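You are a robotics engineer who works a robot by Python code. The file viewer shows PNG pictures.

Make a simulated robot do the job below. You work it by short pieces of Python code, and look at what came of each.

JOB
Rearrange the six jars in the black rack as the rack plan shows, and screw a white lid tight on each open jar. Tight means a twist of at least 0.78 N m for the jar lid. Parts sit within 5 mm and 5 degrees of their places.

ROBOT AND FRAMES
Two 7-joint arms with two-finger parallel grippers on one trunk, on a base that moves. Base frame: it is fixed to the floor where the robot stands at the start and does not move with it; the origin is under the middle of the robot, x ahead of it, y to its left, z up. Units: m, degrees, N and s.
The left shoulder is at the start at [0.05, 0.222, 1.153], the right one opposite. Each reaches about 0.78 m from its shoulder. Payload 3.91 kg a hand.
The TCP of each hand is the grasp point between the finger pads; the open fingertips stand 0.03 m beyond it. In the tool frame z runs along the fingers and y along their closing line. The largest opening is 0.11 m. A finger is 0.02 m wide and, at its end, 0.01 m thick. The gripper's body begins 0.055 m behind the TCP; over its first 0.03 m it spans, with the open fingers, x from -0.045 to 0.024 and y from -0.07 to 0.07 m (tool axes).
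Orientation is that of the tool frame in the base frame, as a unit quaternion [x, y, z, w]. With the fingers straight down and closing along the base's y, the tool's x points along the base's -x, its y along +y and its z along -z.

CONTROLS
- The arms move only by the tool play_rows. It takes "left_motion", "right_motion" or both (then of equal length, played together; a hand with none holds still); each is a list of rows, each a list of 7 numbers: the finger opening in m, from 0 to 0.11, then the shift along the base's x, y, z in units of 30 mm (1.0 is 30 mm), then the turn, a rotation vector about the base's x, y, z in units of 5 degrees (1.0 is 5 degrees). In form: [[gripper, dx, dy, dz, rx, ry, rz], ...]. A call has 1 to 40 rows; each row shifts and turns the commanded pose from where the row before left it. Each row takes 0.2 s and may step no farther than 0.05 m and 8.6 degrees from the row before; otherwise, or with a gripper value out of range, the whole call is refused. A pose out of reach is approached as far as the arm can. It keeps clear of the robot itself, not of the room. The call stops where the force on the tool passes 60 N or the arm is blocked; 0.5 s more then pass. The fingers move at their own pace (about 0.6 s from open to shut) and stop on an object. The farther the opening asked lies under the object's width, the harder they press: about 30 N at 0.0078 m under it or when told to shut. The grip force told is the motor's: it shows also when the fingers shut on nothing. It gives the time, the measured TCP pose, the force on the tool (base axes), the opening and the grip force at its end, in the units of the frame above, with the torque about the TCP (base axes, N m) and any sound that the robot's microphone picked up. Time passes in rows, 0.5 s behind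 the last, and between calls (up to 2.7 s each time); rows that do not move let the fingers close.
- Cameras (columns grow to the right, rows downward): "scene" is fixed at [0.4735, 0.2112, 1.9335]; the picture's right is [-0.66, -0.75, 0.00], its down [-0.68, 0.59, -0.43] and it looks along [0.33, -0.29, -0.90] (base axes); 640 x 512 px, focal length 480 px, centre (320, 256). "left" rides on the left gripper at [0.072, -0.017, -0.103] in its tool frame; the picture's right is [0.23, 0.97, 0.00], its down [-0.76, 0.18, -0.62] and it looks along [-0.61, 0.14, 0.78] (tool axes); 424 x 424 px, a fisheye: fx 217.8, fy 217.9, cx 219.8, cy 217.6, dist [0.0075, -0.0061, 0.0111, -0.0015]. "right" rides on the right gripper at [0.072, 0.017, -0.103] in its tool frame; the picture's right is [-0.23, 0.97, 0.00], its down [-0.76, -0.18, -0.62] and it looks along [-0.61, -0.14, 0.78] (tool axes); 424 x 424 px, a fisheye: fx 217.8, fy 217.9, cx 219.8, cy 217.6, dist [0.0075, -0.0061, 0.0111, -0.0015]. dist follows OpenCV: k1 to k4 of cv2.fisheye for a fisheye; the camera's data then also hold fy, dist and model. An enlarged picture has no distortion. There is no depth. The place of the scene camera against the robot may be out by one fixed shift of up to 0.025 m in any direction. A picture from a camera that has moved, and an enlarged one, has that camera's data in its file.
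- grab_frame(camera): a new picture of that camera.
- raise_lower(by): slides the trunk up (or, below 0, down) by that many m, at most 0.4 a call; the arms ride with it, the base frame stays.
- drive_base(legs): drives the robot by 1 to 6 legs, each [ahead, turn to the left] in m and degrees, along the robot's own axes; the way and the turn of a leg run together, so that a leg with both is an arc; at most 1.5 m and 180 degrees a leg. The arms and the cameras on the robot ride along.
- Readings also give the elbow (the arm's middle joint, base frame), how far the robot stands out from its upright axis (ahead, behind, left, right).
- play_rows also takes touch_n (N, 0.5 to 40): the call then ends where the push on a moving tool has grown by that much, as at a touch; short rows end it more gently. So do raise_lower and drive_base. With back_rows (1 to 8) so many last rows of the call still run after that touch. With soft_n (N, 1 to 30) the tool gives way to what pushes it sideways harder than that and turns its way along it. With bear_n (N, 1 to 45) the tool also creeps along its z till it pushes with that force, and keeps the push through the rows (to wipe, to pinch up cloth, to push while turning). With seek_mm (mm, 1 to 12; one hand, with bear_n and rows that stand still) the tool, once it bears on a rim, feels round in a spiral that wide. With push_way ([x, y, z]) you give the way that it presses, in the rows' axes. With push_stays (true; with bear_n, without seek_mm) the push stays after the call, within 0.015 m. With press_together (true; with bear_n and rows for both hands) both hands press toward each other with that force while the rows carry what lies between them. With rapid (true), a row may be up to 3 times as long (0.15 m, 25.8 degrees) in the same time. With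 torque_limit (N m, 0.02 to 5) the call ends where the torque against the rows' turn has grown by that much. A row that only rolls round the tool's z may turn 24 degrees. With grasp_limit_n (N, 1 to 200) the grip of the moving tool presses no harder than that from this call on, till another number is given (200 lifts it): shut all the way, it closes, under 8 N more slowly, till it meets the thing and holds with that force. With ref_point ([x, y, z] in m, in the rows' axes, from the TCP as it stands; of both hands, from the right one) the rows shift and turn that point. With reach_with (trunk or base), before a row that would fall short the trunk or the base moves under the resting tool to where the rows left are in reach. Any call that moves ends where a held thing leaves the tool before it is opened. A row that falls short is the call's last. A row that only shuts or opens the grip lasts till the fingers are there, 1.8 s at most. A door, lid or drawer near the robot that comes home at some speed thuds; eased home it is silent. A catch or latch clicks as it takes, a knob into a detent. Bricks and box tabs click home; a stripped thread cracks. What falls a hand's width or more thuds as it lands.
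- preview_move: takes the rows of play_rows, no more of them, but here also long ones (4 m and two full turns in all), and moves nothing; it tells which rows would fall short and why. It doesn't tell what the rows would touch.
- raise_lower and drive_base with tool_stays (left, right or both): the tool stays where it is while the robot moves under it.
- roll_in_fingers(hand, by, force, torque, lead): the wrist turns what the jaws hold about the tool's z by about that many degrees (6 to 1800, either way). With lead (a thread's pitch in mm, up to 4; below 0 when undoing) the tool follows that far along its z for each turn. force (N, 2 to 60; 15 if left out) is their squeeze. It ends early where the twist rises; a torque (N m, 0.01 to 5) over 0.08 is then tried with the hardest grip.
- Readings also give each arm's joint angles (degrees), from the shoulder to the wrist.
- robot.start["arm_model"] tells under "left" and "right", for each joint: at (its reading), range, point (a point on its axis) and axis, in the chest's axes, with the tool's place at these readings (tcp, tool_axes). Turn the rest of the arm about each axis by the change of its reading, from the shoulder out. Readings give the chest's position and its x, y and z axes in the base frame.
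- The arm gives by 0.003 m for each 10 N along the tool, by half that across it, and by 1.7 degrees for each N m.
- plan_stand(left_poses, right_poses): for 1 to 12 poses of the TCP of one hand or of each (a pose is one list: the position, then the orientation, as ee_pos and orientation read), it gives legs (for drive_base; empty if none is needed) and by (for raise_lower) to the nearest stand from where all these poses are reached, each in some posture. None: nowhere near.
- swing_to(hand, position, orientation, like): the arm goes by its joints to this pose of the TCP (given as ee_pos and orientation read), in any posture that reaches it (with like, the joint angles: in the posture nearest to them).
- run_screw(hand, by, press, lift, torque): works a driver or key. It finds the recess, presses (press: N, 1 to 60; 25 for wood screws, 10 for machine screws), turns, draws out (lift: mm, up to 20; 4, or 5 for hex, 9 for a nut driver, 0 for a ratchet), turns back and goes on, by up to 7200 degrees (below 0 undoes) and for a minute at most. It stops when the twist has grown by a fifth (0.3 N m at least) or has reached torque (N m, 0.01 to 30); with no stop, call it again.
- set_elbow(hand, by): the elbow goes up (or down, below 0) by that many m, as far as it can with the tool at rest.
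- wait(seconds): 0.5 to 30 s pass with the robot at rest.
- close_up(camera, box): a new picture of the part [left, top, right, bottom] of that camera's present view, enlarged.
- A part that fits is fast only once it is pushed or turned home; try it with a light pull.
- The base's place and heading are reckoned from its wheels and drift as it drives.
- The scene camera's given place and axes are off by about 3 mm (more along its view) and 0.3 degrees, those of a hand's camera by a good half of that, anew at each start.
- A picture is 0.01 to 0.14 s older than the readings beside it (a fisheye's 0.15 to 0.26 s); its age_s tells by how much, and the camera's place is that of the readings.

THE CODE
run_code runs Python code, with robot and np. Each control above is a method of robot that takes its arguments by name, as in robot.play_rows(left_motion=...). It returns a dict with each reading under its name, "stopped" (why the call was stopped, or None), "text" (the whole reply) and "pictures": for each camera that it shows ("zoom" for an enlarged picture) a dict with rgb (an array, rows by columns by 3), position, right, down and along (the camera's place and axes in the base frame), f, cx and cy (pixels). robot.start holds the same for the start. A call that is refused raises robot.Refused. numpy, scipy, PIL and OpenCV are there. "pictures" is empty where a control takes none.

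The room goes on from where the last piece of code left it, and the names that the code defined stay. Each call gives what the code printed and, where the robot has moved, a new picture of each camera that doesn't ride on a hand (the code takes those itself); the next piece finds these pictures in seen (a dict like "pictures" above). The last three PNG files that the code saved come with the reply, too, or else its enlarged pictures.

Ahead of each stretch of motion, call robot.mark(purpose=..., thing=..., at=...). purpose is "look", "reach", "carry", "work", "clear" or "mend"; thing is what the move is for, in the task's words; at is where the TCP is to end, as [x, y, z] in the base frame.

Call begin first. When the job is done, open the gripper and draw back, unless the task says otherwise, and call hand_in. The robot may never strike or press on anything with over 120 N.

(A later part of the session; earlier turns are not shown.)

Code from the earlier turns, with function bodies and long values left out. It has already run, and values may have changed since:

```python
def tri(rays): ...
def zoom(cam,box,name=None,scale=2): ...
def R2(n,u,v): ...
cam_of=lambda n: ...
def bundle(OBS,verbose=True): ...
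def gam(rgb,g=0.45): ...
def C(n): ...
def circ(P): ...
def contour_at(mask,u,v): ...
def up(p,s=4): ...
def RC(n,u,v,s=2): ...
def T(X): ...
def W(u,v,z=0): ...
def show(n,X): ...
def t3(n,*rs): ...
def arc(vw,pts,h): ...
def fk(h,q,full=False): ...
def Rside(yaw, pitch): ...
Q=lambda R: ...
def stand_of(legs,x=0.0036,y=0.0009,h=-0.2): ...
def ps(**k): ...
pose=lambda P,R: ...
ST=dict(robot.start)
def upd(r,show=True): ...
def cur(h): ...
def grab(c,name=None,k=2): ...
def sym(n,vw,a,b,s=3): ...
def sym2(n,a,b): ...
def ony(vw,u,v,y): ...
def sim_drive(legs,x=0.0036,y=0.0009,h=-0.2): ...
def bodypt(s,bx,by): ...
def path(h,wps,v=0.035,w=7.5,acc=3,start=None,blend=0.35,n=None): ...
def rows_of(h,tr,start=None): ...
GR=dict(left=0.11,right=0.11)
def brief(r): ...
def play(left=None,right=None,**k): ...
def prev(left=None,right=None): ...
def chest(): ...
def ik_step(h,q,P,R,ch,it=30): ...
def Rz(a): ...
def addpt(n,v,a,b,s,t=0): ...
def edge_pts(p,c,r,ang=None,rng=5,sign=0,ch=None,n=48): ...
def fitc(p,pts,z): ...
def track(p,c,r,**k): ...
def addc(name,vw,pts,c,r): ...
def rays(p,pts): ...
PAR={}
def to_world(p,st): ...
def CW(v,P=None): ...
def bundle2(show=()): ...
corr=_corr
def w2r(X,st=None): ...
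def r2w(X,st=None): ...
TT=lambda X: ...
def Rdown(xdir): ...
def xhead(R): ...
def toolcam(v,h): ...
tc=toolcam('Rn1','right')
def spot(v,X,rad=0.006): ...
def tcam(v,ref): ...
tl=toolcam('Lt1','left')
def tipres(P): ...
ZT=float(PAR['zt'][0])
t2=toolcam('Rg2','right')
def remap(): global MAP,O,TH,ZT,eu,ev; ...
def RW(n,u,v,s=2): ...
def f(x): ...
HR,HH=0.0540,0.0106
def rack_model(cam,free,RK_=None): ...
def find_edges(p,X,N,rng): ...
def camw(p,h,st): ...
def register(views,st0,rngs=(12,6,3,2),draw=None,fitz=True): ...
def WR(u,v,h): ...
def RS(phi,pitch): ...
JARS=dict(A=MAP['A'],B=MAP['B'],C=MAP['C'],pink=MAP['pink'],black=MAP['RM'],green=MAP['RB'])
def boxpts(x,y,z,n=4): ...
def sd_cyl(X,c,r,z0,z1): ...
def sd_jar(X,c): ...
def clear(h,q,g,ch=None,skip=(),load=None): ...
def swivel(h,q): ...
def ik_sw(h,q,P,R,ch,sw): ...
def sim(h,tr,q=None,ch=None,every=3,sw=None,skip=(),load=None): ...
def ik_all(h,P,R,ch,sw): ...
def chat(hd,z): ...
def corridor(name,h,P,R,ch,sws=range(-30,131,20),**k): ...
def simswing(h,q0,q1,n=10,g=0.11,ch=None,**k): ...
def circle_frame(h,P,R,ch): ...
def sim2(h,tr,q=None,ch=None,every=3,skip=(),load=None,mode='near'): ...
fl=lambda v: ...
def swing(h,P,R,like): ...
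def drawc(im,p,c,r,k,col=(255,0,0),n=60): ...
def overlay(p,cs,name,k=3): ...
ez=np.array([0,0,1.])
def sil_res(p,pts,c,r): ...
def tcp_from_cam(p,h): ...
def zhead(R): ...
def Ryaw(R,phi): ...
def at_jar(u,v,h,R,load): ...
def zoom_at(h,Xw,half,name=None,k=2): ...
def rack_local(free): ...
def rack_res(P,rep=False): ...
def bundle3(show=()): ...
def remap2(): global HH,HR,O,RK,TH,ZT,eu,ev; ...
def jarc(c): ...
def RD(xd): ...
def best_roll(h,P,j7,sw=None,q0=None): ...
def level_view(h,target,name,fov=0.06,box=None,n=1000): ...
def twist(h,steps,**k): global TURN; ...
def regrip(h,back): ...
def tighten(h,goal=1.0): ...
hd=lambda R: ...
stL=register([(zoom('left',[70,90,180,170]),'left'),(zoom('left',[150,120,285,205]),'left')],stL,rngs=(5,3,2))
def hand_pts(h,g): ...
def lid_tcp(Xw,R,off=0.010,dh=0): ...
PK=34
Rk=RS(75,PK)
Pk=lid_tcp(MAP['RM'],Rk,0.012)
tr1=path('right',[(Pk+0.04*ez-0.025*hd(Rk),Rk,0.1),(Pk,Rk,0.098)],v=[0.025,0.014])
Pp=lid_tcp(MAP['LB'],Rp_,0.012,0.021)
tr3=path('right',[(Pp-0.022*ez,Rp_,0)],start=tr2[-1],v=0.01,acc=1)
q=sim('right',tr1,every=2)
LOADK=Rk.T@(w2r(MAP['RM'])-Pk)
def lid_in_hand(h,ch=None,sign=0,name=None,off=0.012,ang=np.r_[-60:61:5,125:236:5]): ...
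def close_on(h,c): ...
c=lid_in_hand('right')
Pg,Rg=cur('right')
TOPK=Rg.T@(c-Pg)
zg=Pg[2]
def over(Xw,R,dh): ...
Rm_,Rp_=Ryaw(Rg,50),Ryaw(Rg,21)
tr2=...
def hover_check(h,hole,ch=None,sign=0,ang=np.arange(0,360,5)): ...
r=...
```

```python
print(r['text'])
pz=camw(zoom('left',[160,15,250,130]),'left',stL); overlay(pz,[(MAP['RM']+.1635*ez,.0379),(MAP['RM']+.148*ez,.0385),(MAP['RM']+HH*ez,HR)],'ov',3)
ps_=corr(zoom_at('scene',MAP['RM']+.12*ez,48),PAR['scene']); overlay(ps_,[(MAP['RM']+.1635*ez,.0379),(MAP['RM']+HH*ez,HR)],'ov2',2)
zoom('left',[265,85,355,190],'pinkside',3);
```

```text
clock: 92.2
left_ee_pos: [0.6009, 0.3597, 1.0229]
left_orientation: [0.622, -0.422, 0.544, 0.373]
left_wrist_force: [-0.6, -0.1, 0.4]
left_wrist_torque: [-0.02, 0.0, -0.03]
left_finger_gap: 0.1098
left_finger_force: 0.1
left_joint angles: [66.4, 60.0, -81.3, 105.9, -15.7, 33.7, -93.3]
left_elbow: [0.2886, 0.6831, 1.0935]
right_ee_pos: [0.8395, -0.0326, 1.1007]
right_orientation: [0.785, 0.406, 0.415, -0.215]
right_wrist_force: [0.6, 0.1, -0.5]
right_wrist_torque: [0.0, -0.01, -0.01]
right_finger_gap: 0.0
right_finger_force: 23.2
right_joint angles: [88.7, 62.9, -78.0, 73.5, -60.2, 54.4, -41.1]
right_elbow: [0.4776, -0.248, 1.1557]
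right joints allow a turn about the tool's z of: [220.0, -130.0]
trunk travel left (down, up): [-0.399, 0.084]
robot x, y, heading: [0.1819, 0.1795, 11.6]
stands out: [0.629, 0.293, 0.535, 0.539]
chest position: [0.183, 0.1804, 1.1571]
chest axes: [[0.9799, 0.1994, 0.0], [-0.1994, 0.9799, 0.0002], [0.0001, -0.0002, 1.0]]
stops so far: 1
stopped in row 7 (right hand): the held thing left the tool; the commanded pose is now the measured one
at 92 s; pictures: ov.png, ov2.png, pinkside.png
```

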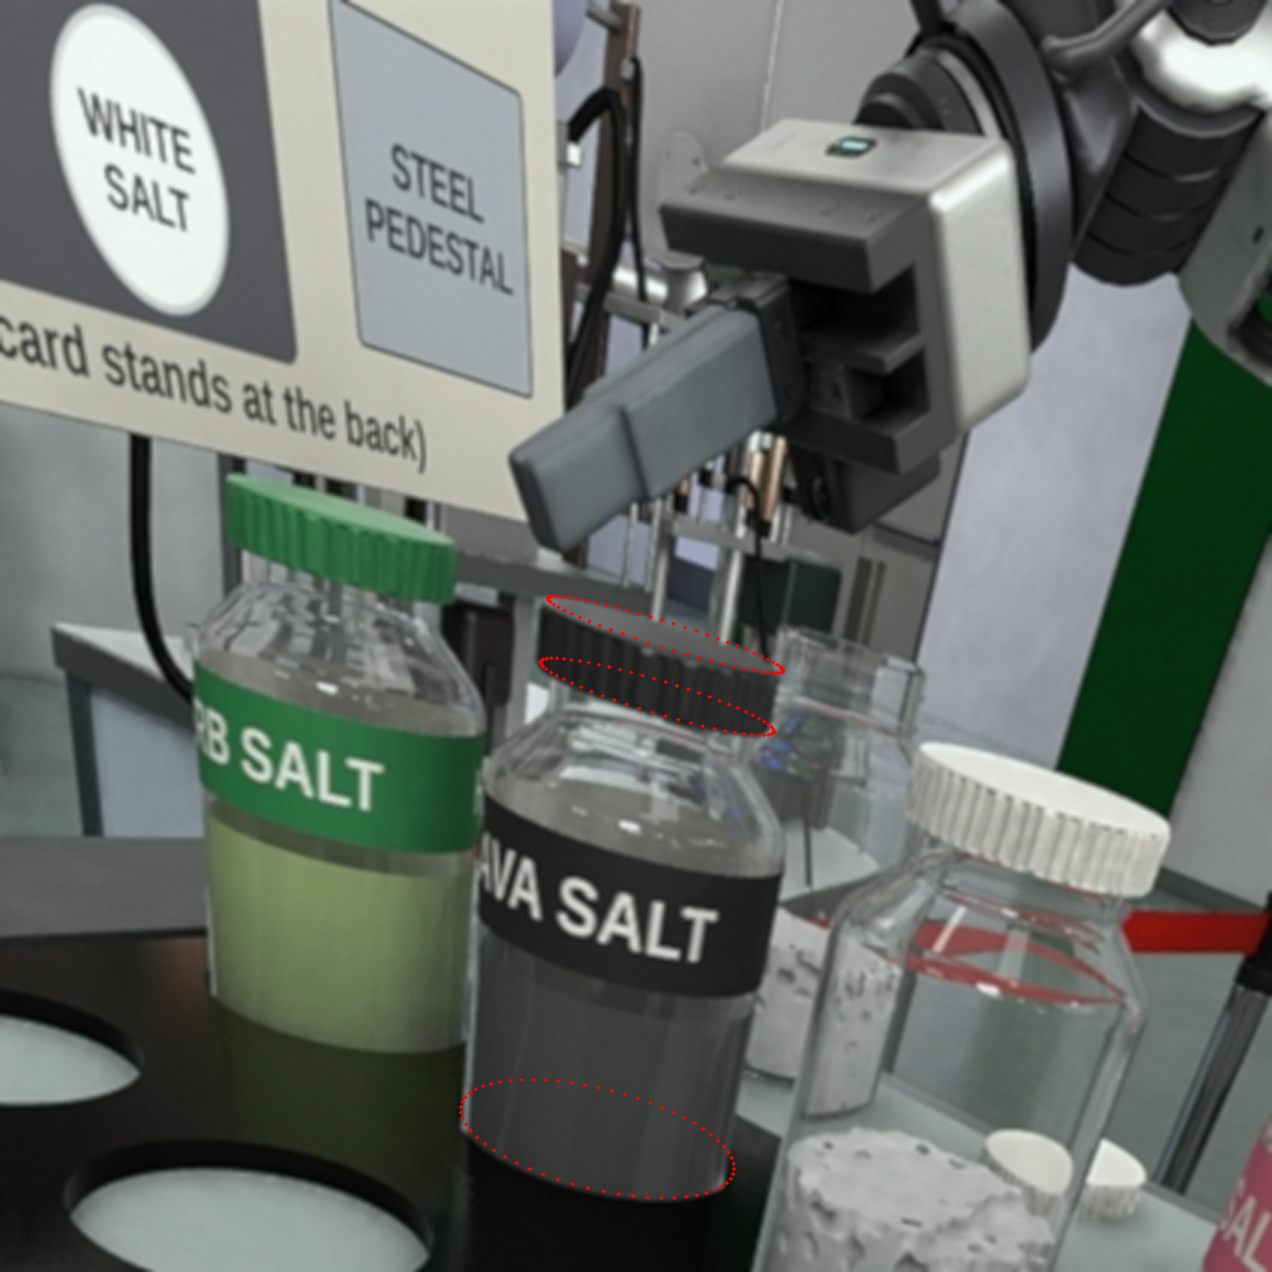

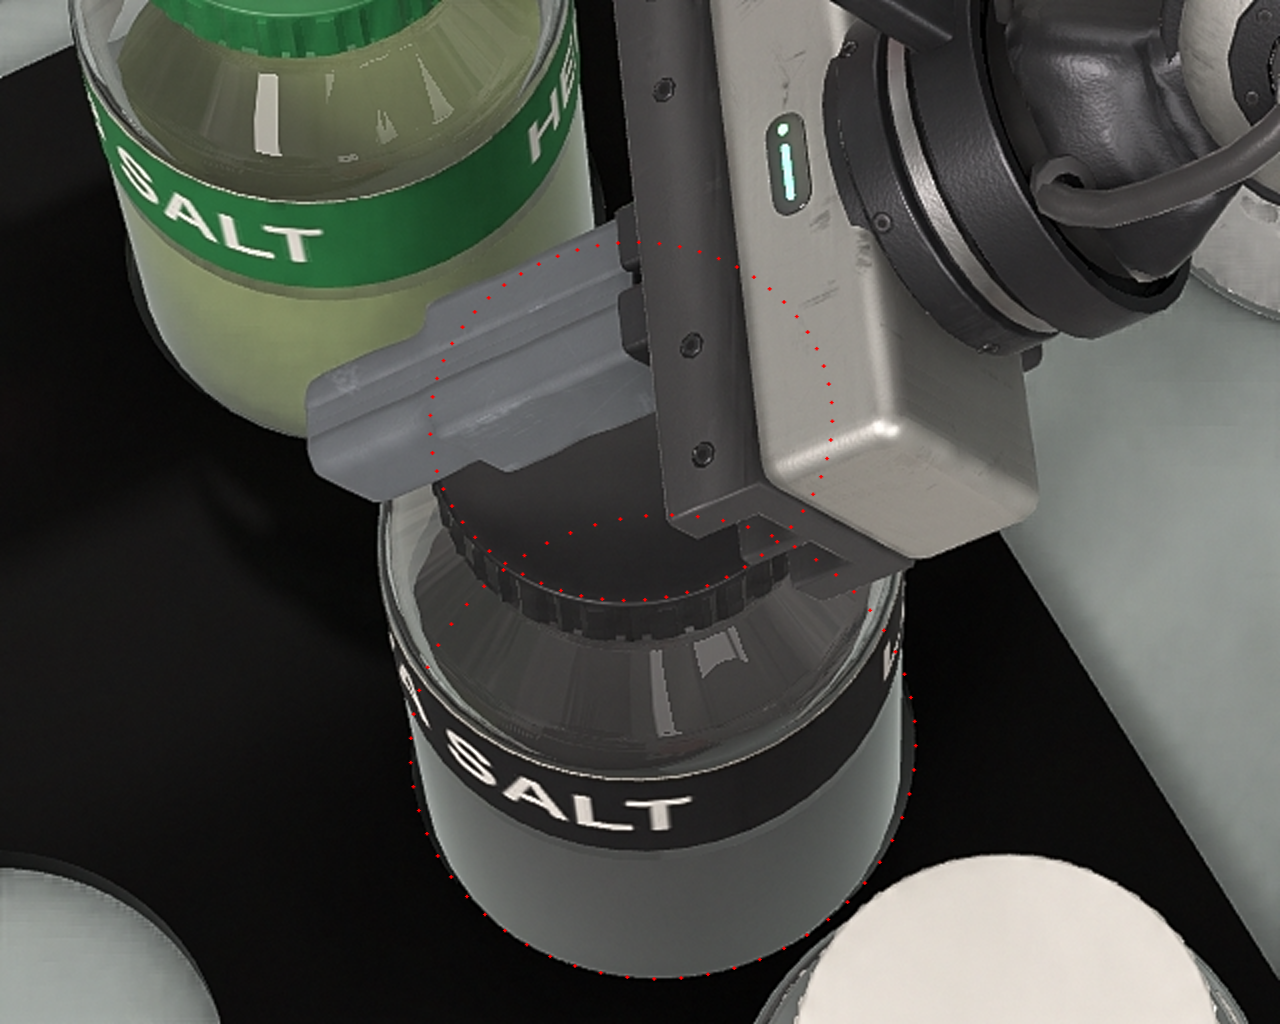

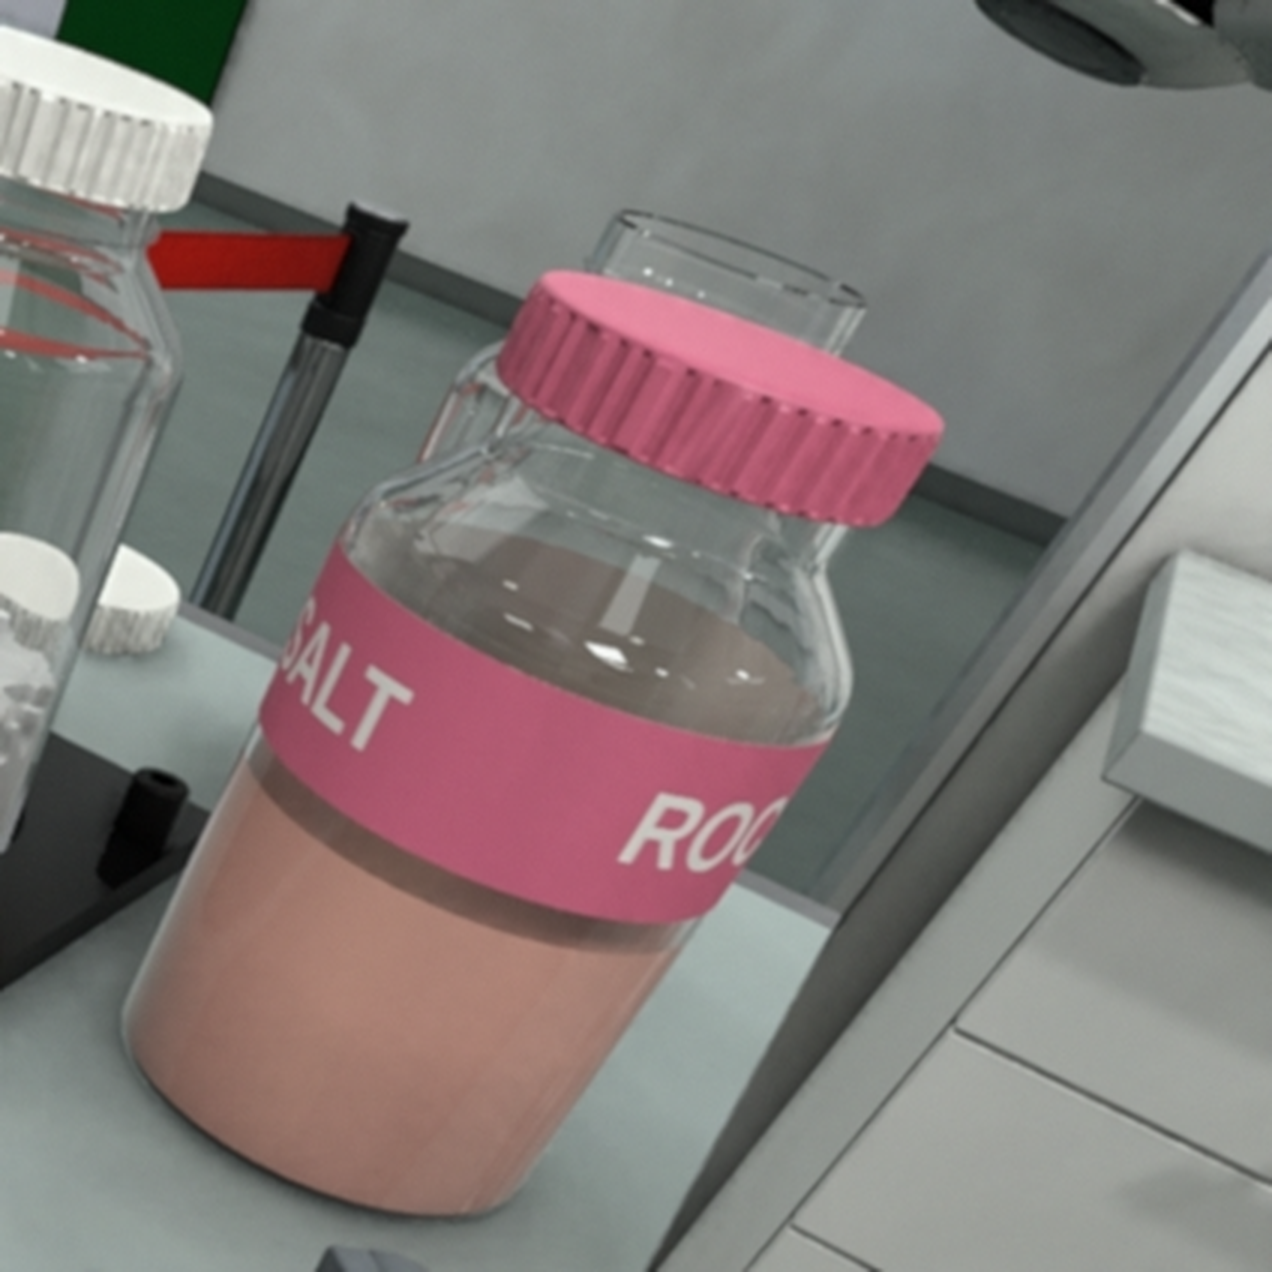

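```python
PK=32; Rk=RS(75,PK); Pk=lid_tcp(MAP['RM'],Rk,0.012,0.002)+np.array([-0.002,0.0005,0])
P,R=cur('right'); GR['right']=0.1
tr1=path('right',[(Pk+0.04*ez,Rk,0.1),(Pk,Rk,0.098)],v=[0.014,0.014])
robot.mark(purpose='mend',thing='lava salt jar',at=fl(Pk))
sim('right',tr1,every=0)
r=play(right=tr1); c=lid_in_hand('right')
r=close_on('right',c); c=lid_in_hand('right'); Pg,Rg=cur('right'); TOPK=Rg.T@(c-Pg); zg=Pg[2]
def side(name):
    pz=camw(zoom('left',[170,35,245,128]),'left',stL); overlay(pz,[(MAP['RM']+.1635*ez,.0379)],name,2)
side('s0')
r=play(right=[(Pg+0.002*ez,Rg,0),(Pg+0.004*ez,Rg,0)]); lid_in_hand('right'); side('s1')
```

```text
worst (0.009, 'fing', 'black', 6)
t 94.3 stopped None chest [0.1829, 0.1806, 1.1571]
  left [0.6008 0.3598 1.0232] T [0.0691 0.6541 1.0232] F [-0.5, -0.1, 0.6] M [-0.04, 0.01, 0.0] gap 0.1098 0.0 
     q [66.5, 60.0, -81.3, 105.9, -15.7, 33.7, -93.2] elb T [-0.3066  0.9007  1.0935]
  right [ 0.823  -0.0714  1.0589] T [0.3808 0.2824 1.0589] F [0.3, -0.5, 0.3] M [0.02, 0.04, 0.02] gap 0.097 0.2 
     q [79.9, 65.6, -73.4, 67.7, -48.7, 60.1, -61.0] elb T [0.0711 0.0205 1.1391]
  > right joints allow a turn about the tool's z of: [240.0, -110.0]
  > stops so far: 1
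lid: off from plan [0.0015 0.0021 0.0002] tool [0.0081 0.0003 0.0099] r 0.0378 sd 0.00021 39
t 95.4 stopped None chest [0.1829, 0.1806, 1.1571]
  left [0.6008 0.3598 1.0233] T [0.0691 0.6541 1.0233] F [-0.1, 0.3, 0.6] M [0.01, 0.01, -0.01] gap 0.1098 0.0 
     q [66.5, 60.0, -81.3, 105.9, -15.7, 33.7, -93.2] elb T [-0.3066  0.9007  1.0935]
  right [ 0.8229 -0.0714  1.0591] T [0.3807 0.2824 1.0591] F [-0.6, -0.1, 0.1] M [0.01, 0.01, -0.03] gap 0.0749 29.6 
     q [79.9, 65.7, -73.4, 67.8, -48.7, 60.1, -61.0] elb T [0.0711 0.0205 1.1391]
  > right joints allow a turn about the tool's z of: [240.0, -110.0]
  > stops so far: 1
lid: off from plan [ 0.0016  0.0026 -0.0004] tool [0.0078 0.0002 0.0107] r 0.0376 sd 0.00021 42
t 96.3 stopped None chest [0.1838, 0.1796, 1.156]
  left [0.6023 0.3603 1.0235] T [0.0705 0.6549 1.0235] F [0.2, -0.7, -1.4] M [0.0, 0.03, 0.03] gap 0.1098 0.0 
     q [66.6, 60.0, -81.3, 105.9, -15.7, 33.7, -93.2] elb T [-0.3066  0.9007  1.0935]
  right [ 0.8247 -0.0715  1.0605] T [0.3825 0.2827 1.0605] F [0.0, 0.0, -9.3] M [-0.09, 0.03, 0.01] gap 0.0749 30.0 
     q [80.4, 65.3, -73.6, 67.5, -49.3, 60.6, -60.3] elb T [0.0714 0.0226 1.139 ]
  > right joints allow a turn about the tool's z of: [240.0, -110.0]
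  > stops so far: 1
lid: off from plan [ 0.0014  0.0022 -0.0002] tool [0.0078 0.0002 0.0102] r 0.0376 sd 0.00026 43
at 96 s; pictures: scene, s0.png, s1.png
```

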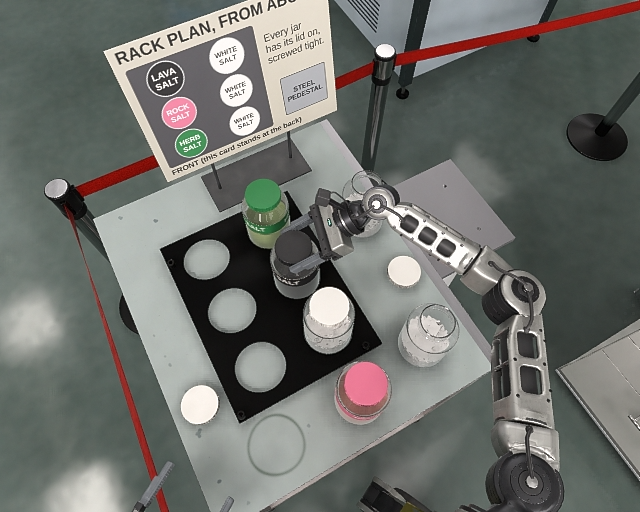

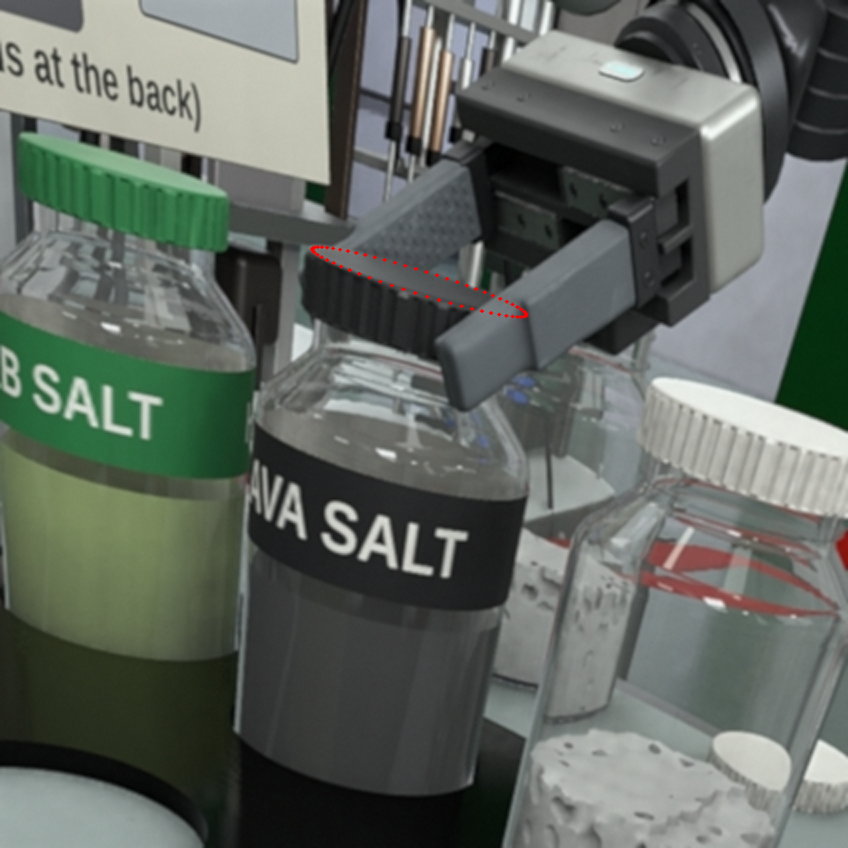

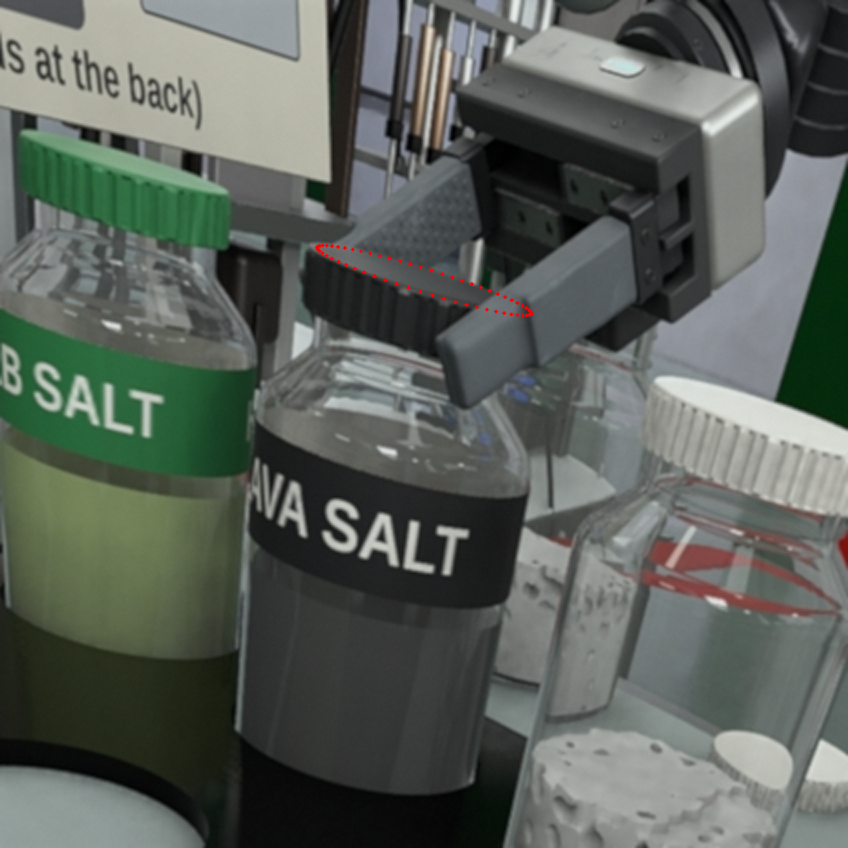

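```python
P,R=cur('right'); r=play(right=[(P+0.002*ez,R,0),(P+0.004*ez,R,0)]); lid_in_hand('right'); side('s1')
```

```text
t 97.9 stopped None chest [0.1835, 0.1795, 1.1561]
  left [0.602  0.3603 1.0235] T [0.0702 0.6549 1.0235] F [0.8, 0.0, 0.1] M [-0.02, -0.02, -0.03] gap 0.1098 0.1 
     q [66.5, 60.0, -81.3, 105.9, -15.7, 33.7, -93.2] elb T [-0.3066  0.9007  1.0935]
  right [ 0.8226 -0.0733  1.0689] T [0.3808 0.2805 1.0689] F [-0.7, 0.0, -9.1] M [-0.08, 0.07, -0.03] gap 0.0749 30.1 
     q [81.0, 65.8, -73.2, 68.1, -49.3, 61.0, -59.8] elb T [0.0709 0.0202 1.1413]
  > right joints allow a turn about the tool's z of: [240.0, -110.0]
  > stops so far: 1
lid: off from plan [ 0.0015  0.0024 -0.0002] tool [0.0078 0.0002 0.0104] r 0.0376 sd 0.00026 43
at 98 s; pictures: scene, s1.png
```

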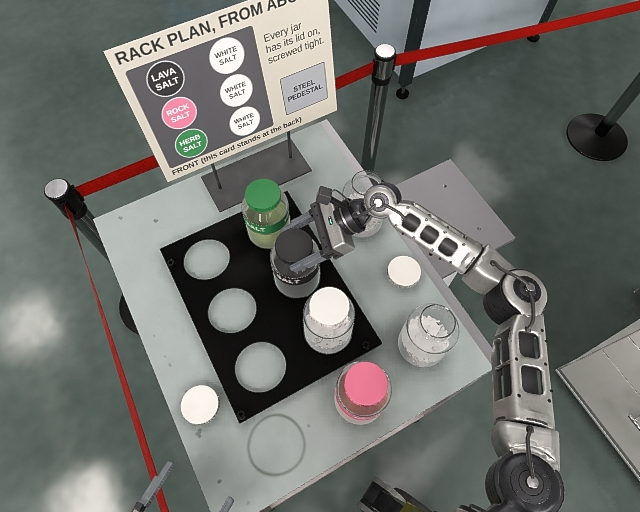

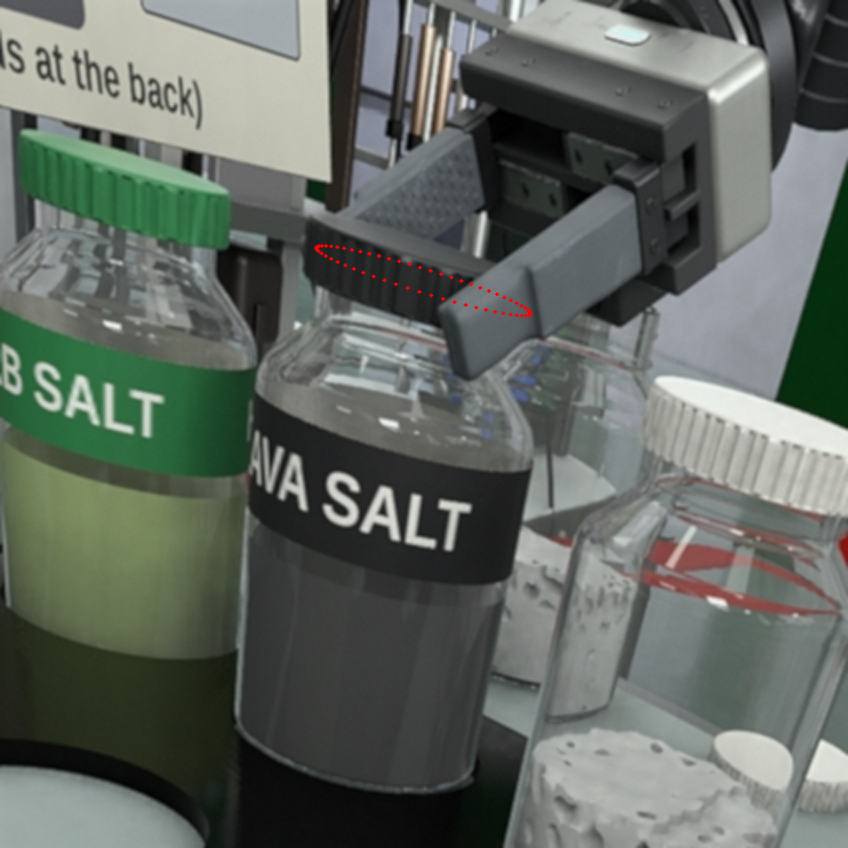

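```python
robot.mark(purpose='carry',thing='lava salt jar',at=fl(lid_tcp(MAP['LB'],RS(21,PK),0.014)))
P,R=cur('right'); r=play(right=path('right',[(P+0.026*ez,R,0)],v=0.01,acc=2)); c=lid_in_hand('right'); P,R=cur('right')
ok=r['stopped'] is None and np.linalg.norm(R.T@(c-P)-TOPK)<0.0012
Rm_,Rp_=Ryaw(Rg,52),Ryaw(Rg,21)
tr2=path('right',[(over(W(.405,.41),Rm_,.046),Rm_,0),(over(MAP['LB'],Rp_,.024),Rp_,0)],v=0.022,w=5,acc=4)
sim('right',tr2,skip=('black',),load=Rg.T@(w2r(MAP['RM'])-Pg),every=0)
if ok and prev(right=tr2):
    r=play(right=tr2)
    off=hover_check('right','LB',ang=np.arange(-70,91,4))
    pr=grab('right','Ry')
```

```text
t 99.1 stopped None chest [0.1837, 0.1795, 1.1561]
  left [0.6022 0.3603 1.0234] T [0.0704 0.6549 1.0234] F [-0.4, -0.1, 0.7] M [-0.01, 0.03, -0.02] gap 0.1098 0.0 
     q [66.5, 60.0, -81.3, 105.9, -15.7, 33.7, -93.2] elb T [-0.3066  0.9007  1.0935]
  right [ 0.8244 -0.0717  1.0938] T [0.3823 0.2825 1.0938] F [0.7, 1.0, -8.8] M [-0.1, 0.08, -0.03] gap 0.0749 29.7 
     q [84.1, 65.3, -72.5, 67.4, -50.9, 63.6, -57.0] elb T [0.0737 0.0219 1.1469]
  > right joints allow a turn about the tool's z of: [240.0, -120.0]
  > stops so far: 1
lid: off from plan [ 0.0015  0.0024 -0.0002] tool [0.0079 0.0002 0.0104] r 0.0376 sd 0.00026 43
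worst (0.038, 'load', 'green', 1)
16 rows: every row is in reach
t 103.3 stopped None chest [0.1831, 0.1791, 1.1559]
  left [0.6024 0.3605 1.0232] T [0.0705 0.6552 1.0232] F [0.4, 0.6, 0.0] M [0.02, 0.01, -0.02] gap 0.1098 0.1 
     q [66.6, 60.0, -81.3, 106.0, -15.7, 33.7, -93.1] elb T [-0.3066  0.9007  1.0935]
  right [0.9956 0.0631 1.0845] T [0.5196 0.4517 1.0845] F [-0.6, -0.7, -9.9] M [-0.02, 0.13, 0.0] gap 0.0749 29.9 
     q [94.6, 24.2, -94.1, 40.1, -112.2, 38.6, 31.8] elb T [0.1362 0.2275 1.1756]
  > right joints allow a turn about the tool's z of: [150.0, -200.0]
  > stops so far: 1
lid: off from plan [0.0022 0.     0.0001] tool [0.0078 0.0003 0.0097] r 0.0377 sd 0.00018 38
rise 0.0254 kin off [-0.0005 -0.001 ] scene off [-0.0024  0.    ] r 0.0383 sd 0.00029 tilt [ 0.1528 -0.0865]
at 103 s; pictures: scene, ov.png, Ry.png
```

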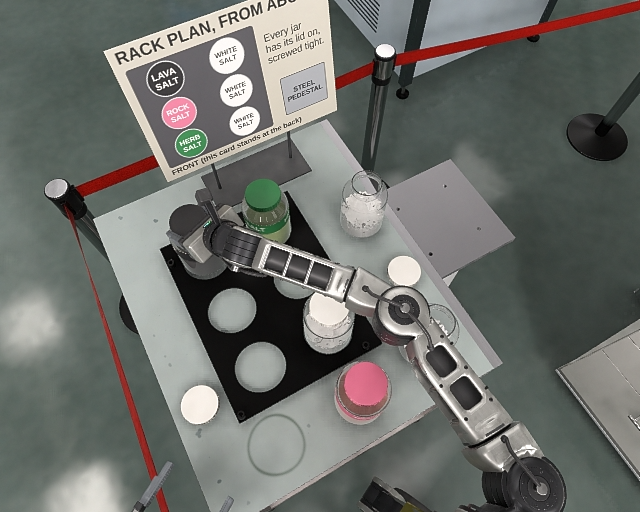

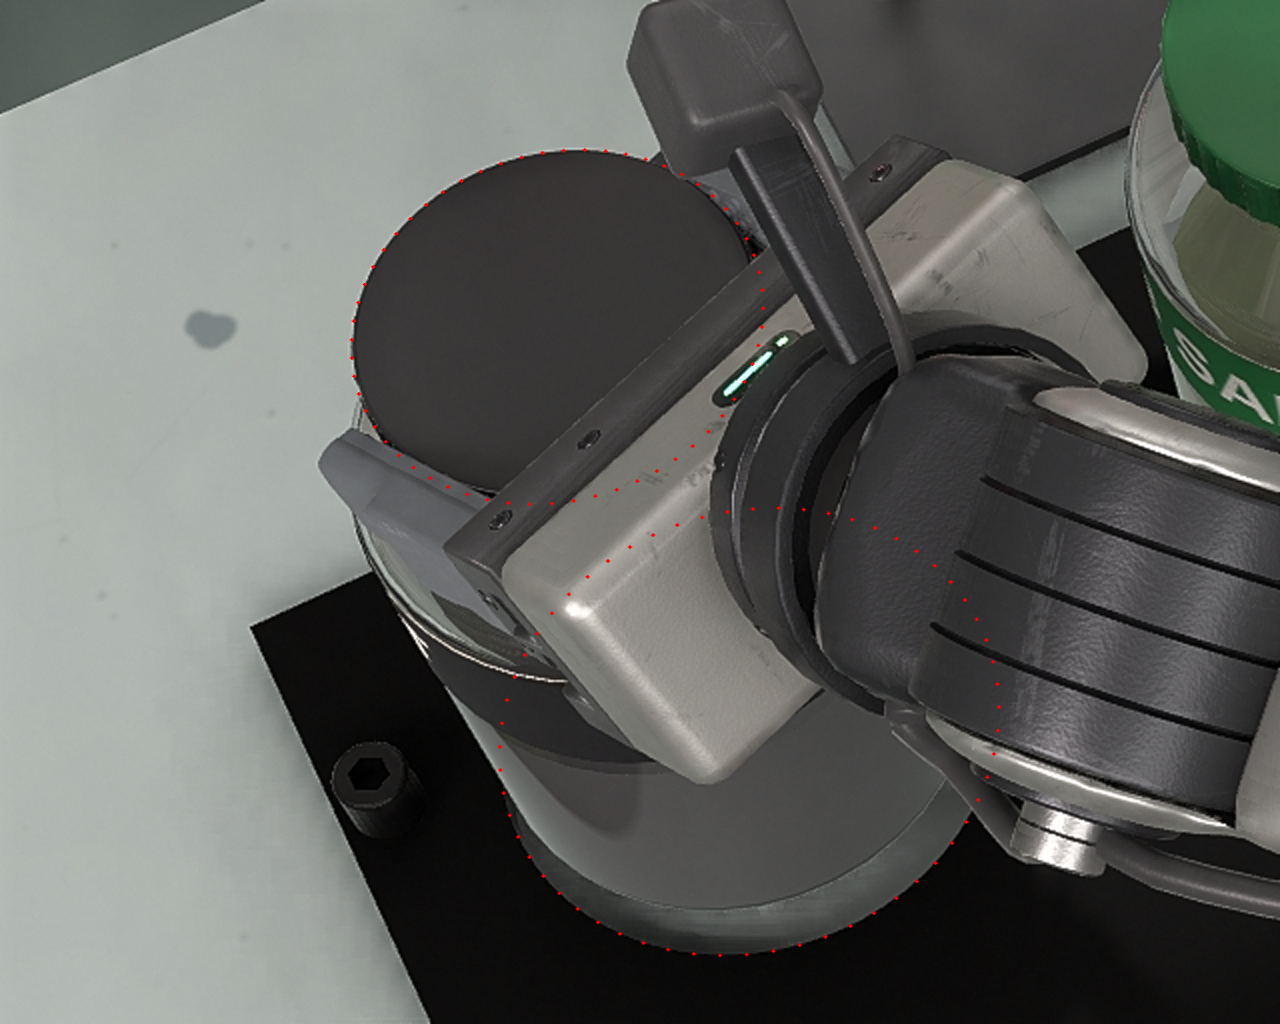

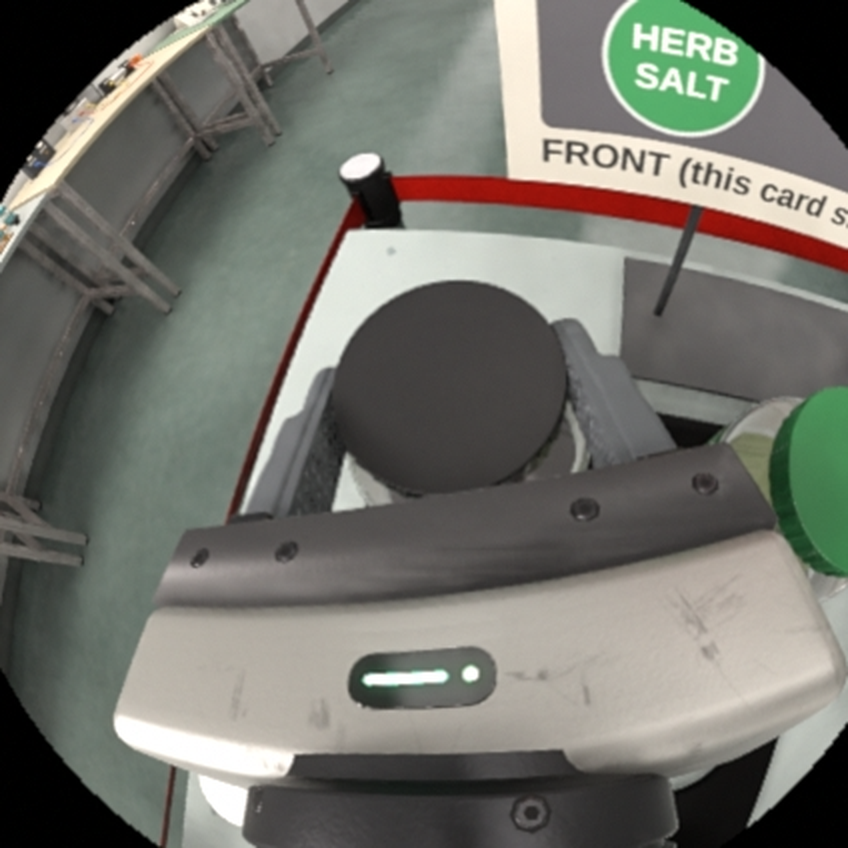

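```python
ps_=corr(zoom_at('scene',MAP['LB']+.11*ez,48),PAR['scene'])
bp=np.array([(520,815),(562,866),(640,903),(730,910),(820,885),(890,839),(945,783)])/2
for h in(.022,.025,.028): x=fitc(ps_,bp,ZT+h); print(h,x[0]-MAP['LB'][:2],x[1:])
FREE=['LM','LF','RM']
stL=register([(zoom('left',[70,90,180,170]),'left'),(zoom('left',[150,100,285,205]),'left')],stL,rngs=(8,3,2))
pz=camw(zoom('left',[85,35,165,125]),'left',stL); overlay(pz,[(MAP['LB']+(.1635+.0254)*ez,.0379),(MAP['LB']+.0254*ez,.0515),(MAP['LB']+HH*ez,HR)],'ov',3)
```

```text
0.022 [ 0.0037 -0.0008] (np.float64(0.05238035407202748), np.float64(0.00046451408033905455))
0.025 [ 0.0021 -0.0004] (np.float64(0.05222504134176581), np.float64(0.0004629812001332251))
0.028 [ 0.0005 -0.0001] (np.float64(0.052069713330260586), np.float64(0.0004614503555192506))
reg [-0.0003  0.0063  0.0064 -0.0012] +- [0.0001 0.0002 0.0006 0.0001] n 219 inl 199 med 0.23
at 103 s; pictures: ov.png
```

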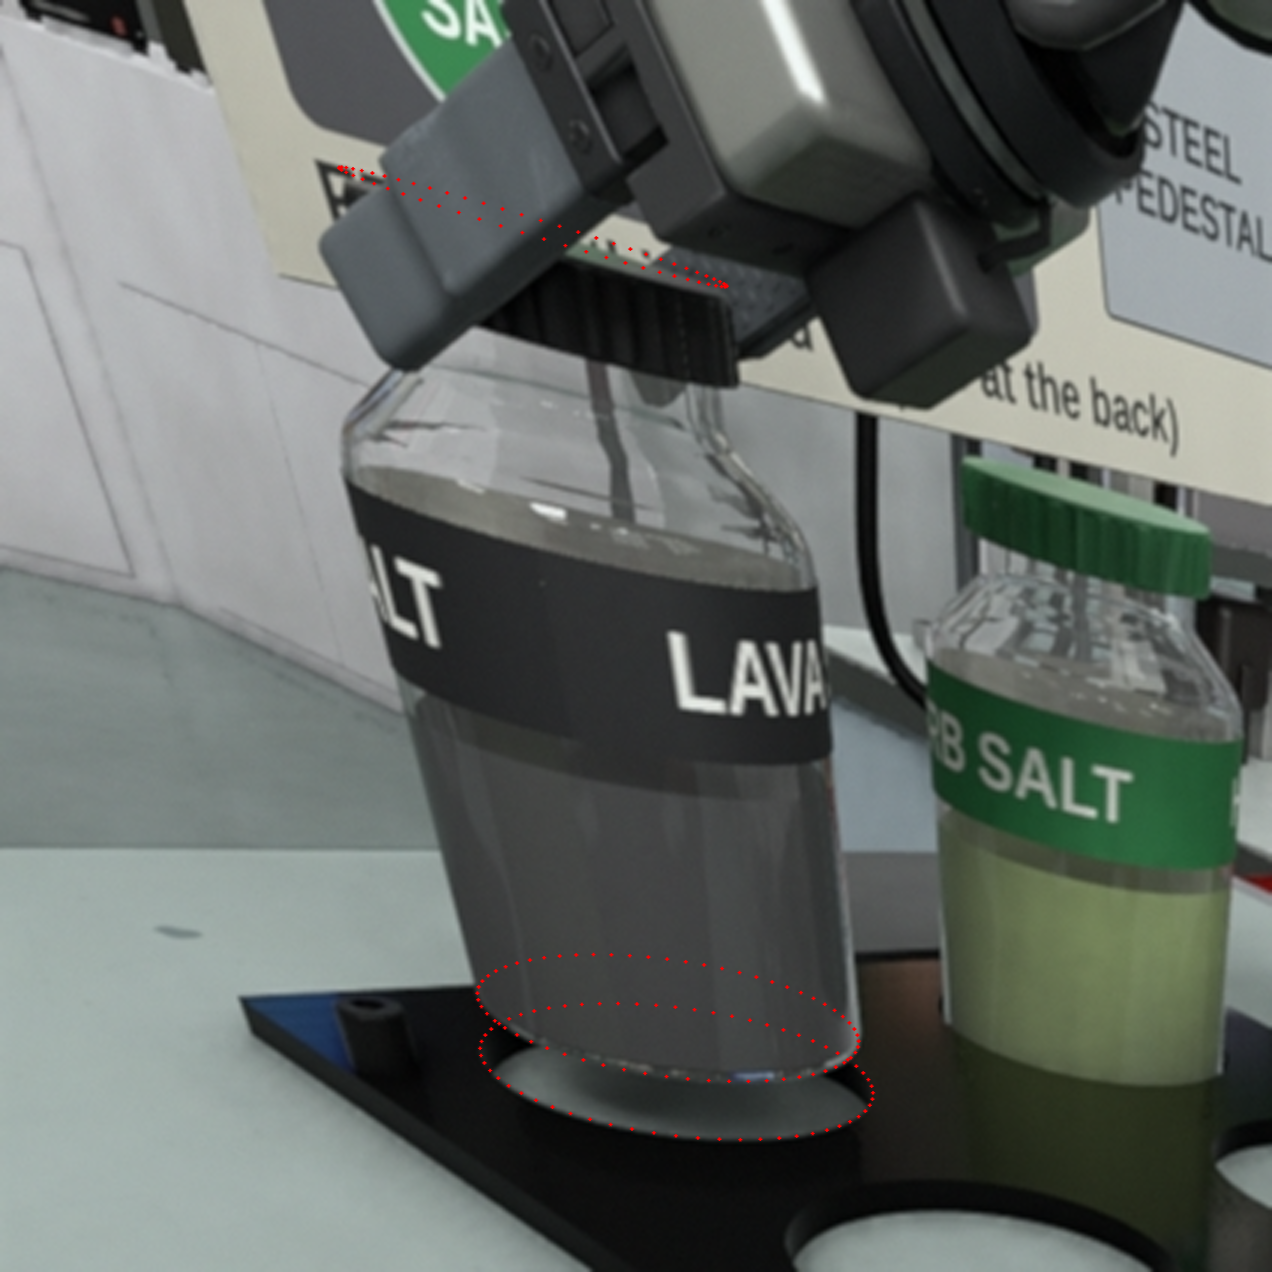

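```python
def set_down(h,d=np.zeros(3),depth=None):
    P,R=cur(h); depth=P[2]-zg+0.004 if depth is None else depth
    wp=[(P+d-0.004*ez,R,0)] if np.linalg.norm(d)>0 else []
    r=play(**{h:path(h,wp+[(P+d-depth*ez,R,0)],v=0.005,acc=1)},touch_n=6); print('height over grasp height',round(cur(h)[0][2]-zg,4)); return r
r=set_down('right')
pz=camw(zoom('left',[85,35,165,125]),'left',stL); overlay(pz,[(MAP['LB']+.1635*ez,.0379),(MAP['LB']+HH*ez,HR)],'ov',2)
```

```text
t 105.4 stopped stopped in row 7 (right hand): the force on the tool changed by as much as was asked; the commanded pose now lies on the row's line, as far along as the tool got chest [0.1841, 0.18, 1.1553]
  left [0.6018 0.3607 1.0233] T [0.0699 0.6552 1.0233] F [0.5, 0.8, 0.8] M [0.02, 0.02, 0.02] gap 0.1098 0.0 
     q [66.6, 60.0, -81.3, 106.0, -15.7, 33.7, -93.1] elb T [-0.3066  0.9007  1.0935]
  right [0.9941 0.0639 1.0607] T [0.5179 0.4521 1.0607] F [-0.8, 1.3, -4.9] M [-0.02, 0.08, 0.0] gap 0.0749 29.8 
     q [92.3, 24.6, -94.8, 41.0, -114.5, 36.3, 34.5] elb T [0.1352 0.2211 1.1665]
  > right joints allow a turn about the tool's z of: [150.0, -210.0]
  > stops so far: 1
  > stopped in row 7 (right hand): the force on the tool changed by as much as was asked; the commanded pose now lies on the row's line, as far along as the tool got
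height over grasp height 0.0016
at 105 s; pictures: scene, ov.png
```

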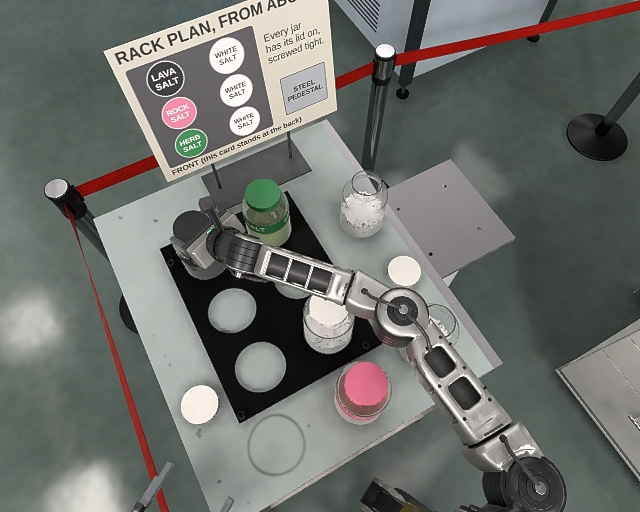

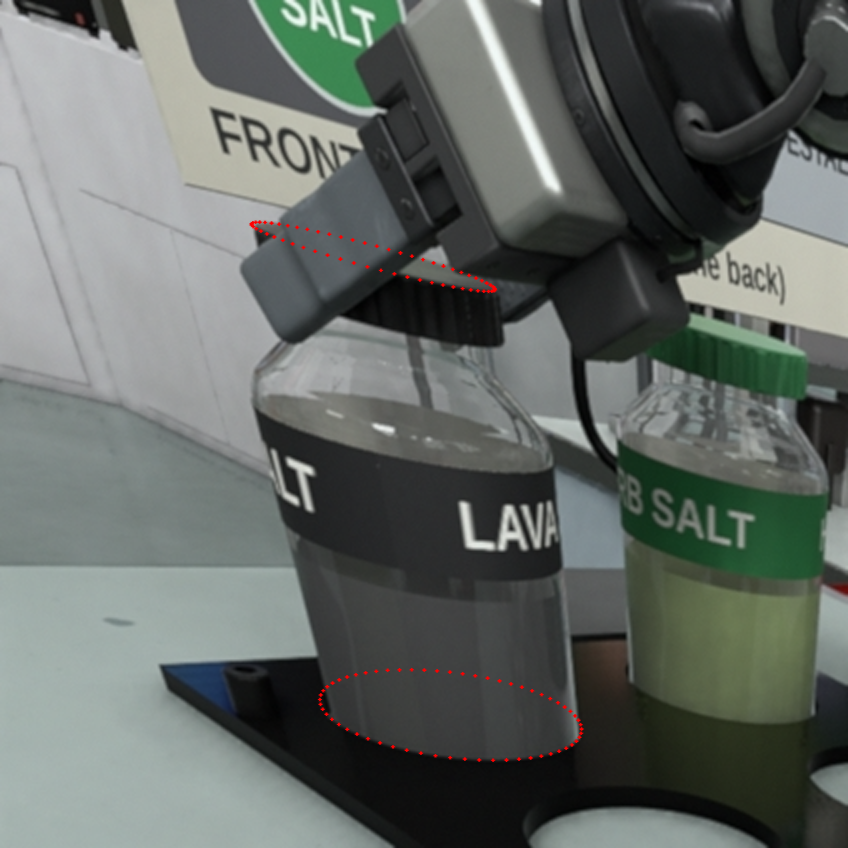

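```python
JARS['black']=MAP['LB']
def lid_grasp(Xw,R,corner=-0.0215):
    """TCP so that the fingertips' lowest corner is `corner` below the lid's top and the lid's axis crosses the pads"""
    s,c_=-R[2,2],R[2,0]; zc=0.1635+corner+0.03*s+0.01*c_
    return w2r(np.r_[Xw[:2],ZT])+zc*ez-0.014*c_*hd(R)-0.0015*ez
P,R=cur('right'); Rk=RS(8,41); Pk=lid_grasp(MAP['RB'],Rk)+np.array([0.001,0,0])
tr1=path('right',[(P-0.05*hd(R)+0.035*ez,R,0.1),(Pk-0.045*hd(Rk)+0.045*ez,Rk,0.1),(Pk,Rk,0.098)],start=(P,R,0.098),v=[0.02,0.032,0.016])
q=sim('right',tr1,every=2)
Rp_=RS(15,41); tr2=path('right',[(Pk+.035*ez,Rk,0),(lid_grasp(W(.385,.39),Rp_)+.04*ez,Rp_,0),(lid_grasp(W(.31,.445),Rp_)+.04*ez,Rp_,0),(lid_grasp(MAP['LF'],Rp_)+.024*ez,Rp_,0),(lid_grasp(MAP['LF'],Rp_),Rp_,0)],start=(Pk,Rk,0),v=0.024)
sim('right',tr2,q,skip=('green',),load=Rk.T@(w2r(MAP['RB'])-Pk),every=2); prev(right=tr1+tr2)
```

```text
1 [0.508 0.448 1.068] [  94   28  -96   48 -117   38   39] sw 5  [(0.01, 'fing', 'black'), (0.042, 'box', 'black')]
3 [0.483 0.435 1.088] [  97   35  -97   61 -121   43   46] sw 5  [(0.018, 'fing', 'black'), (0.045, 'fing', 'green')]
5 [0.473 0.392 1.1  ] [ 100   41  -97   68 -120   49   47] sw 4  [(0.018, 'fing', 'green'), (0.022, 'fing', 'black')]
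7 [0.476 0.33  1.106] [ 102   47  -97   69 -116   53   44] sw 3  [(0.017, 'fing', 'green'), (0.046, 'fing', 'black')]
9 [0.485 0.291 1.101] [ 102   49  -97   66 -114   55   41] sw 2  [(0.02, 'fing', 'green'), (0.072, 'fing', 'black')]
11 [0.506 0.289 1.081] [  99   46  -97   58 -112   51   38] sw 3  [(0.011, 'fing', 'green'), (0.051, 'box', 'green')]
13 [0.52  0.291 1.067] [  97   42  -96   52 -110   49   35] sw 4  [(0.01, 'fing', 'green'), (0.031, 'box', 'green')]
14 [0.522 0.291 1.065] [  97   42  -96   51 -110   48   34] sw 4  [(0.01, 'fing', 'green'), (0.028, 'box', 'green')]
worst (0.01, 'fing', 'black', 0)
1 [0.521 0.292 1.079] [  98   42  -96   51 -110   50   33] sw 3  [(0.06, 'load', 'black'), (0.064, 'elbow', 'C')]
3 [0.502 0.305 1.099] [ 101   44  -96   58 -111   53   37] sw 3  [(0.049, 'load', 'black'), (0.059, 'fing', 'black')]
5 [0.463 0.33  1.102] [ 103   48  -97   72 -116   57   46] sw 3  [(0.035, 'load', 'black'), (0.053, 'fing', 'black')]
7 [0.424 0.355 1.103] [ 104   49  -98   83 -119   61   53] sw 4  [(0.036, 'load', 'black'), (0.068, 'fing', 'black')]
9 [0.385 0.381 1.104] [ 105   50  -98   92 -121   65   60] sw 4  [(0.052, 'load', 'black'), (0.061, 'box', 'A')]
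11 [0.347 0.408 1.105] [ 106   48  -98   99 -123   69   67] sw 5  [(0.057, 'box', 'A'), (0.06, 'load', 'A')]
13 [0.308 0.434 1.104] [ 107   45  -98  105 -124   75   74] sw 6  [(0.058, 'load', 'A'), (0.063, 'body', 'A')]
15 [0.266 0.448 1.097] [ 107   43  -98  112 -125   80   82] sw 8  [(0.058, 'load', 'A'), (0.061, 'body', 'A')]
17 [0.236 0.454 1.077] [ 106   42  -99  118 -128   83   88] sw 9  [(0.058, 'body', 'A'), (0.058, 'fing', 'A')]
19 [0.233 0.454 1.065] [ 104   42  -99  119 -130   83   90] sw 9  [(0.054, 'body', 'A'), (0.056, 'fing', 'A')]
worst (0.034, 'load', 'black', 6)
35 rows: every row is in reach
at 105 s; pictures: scene
```

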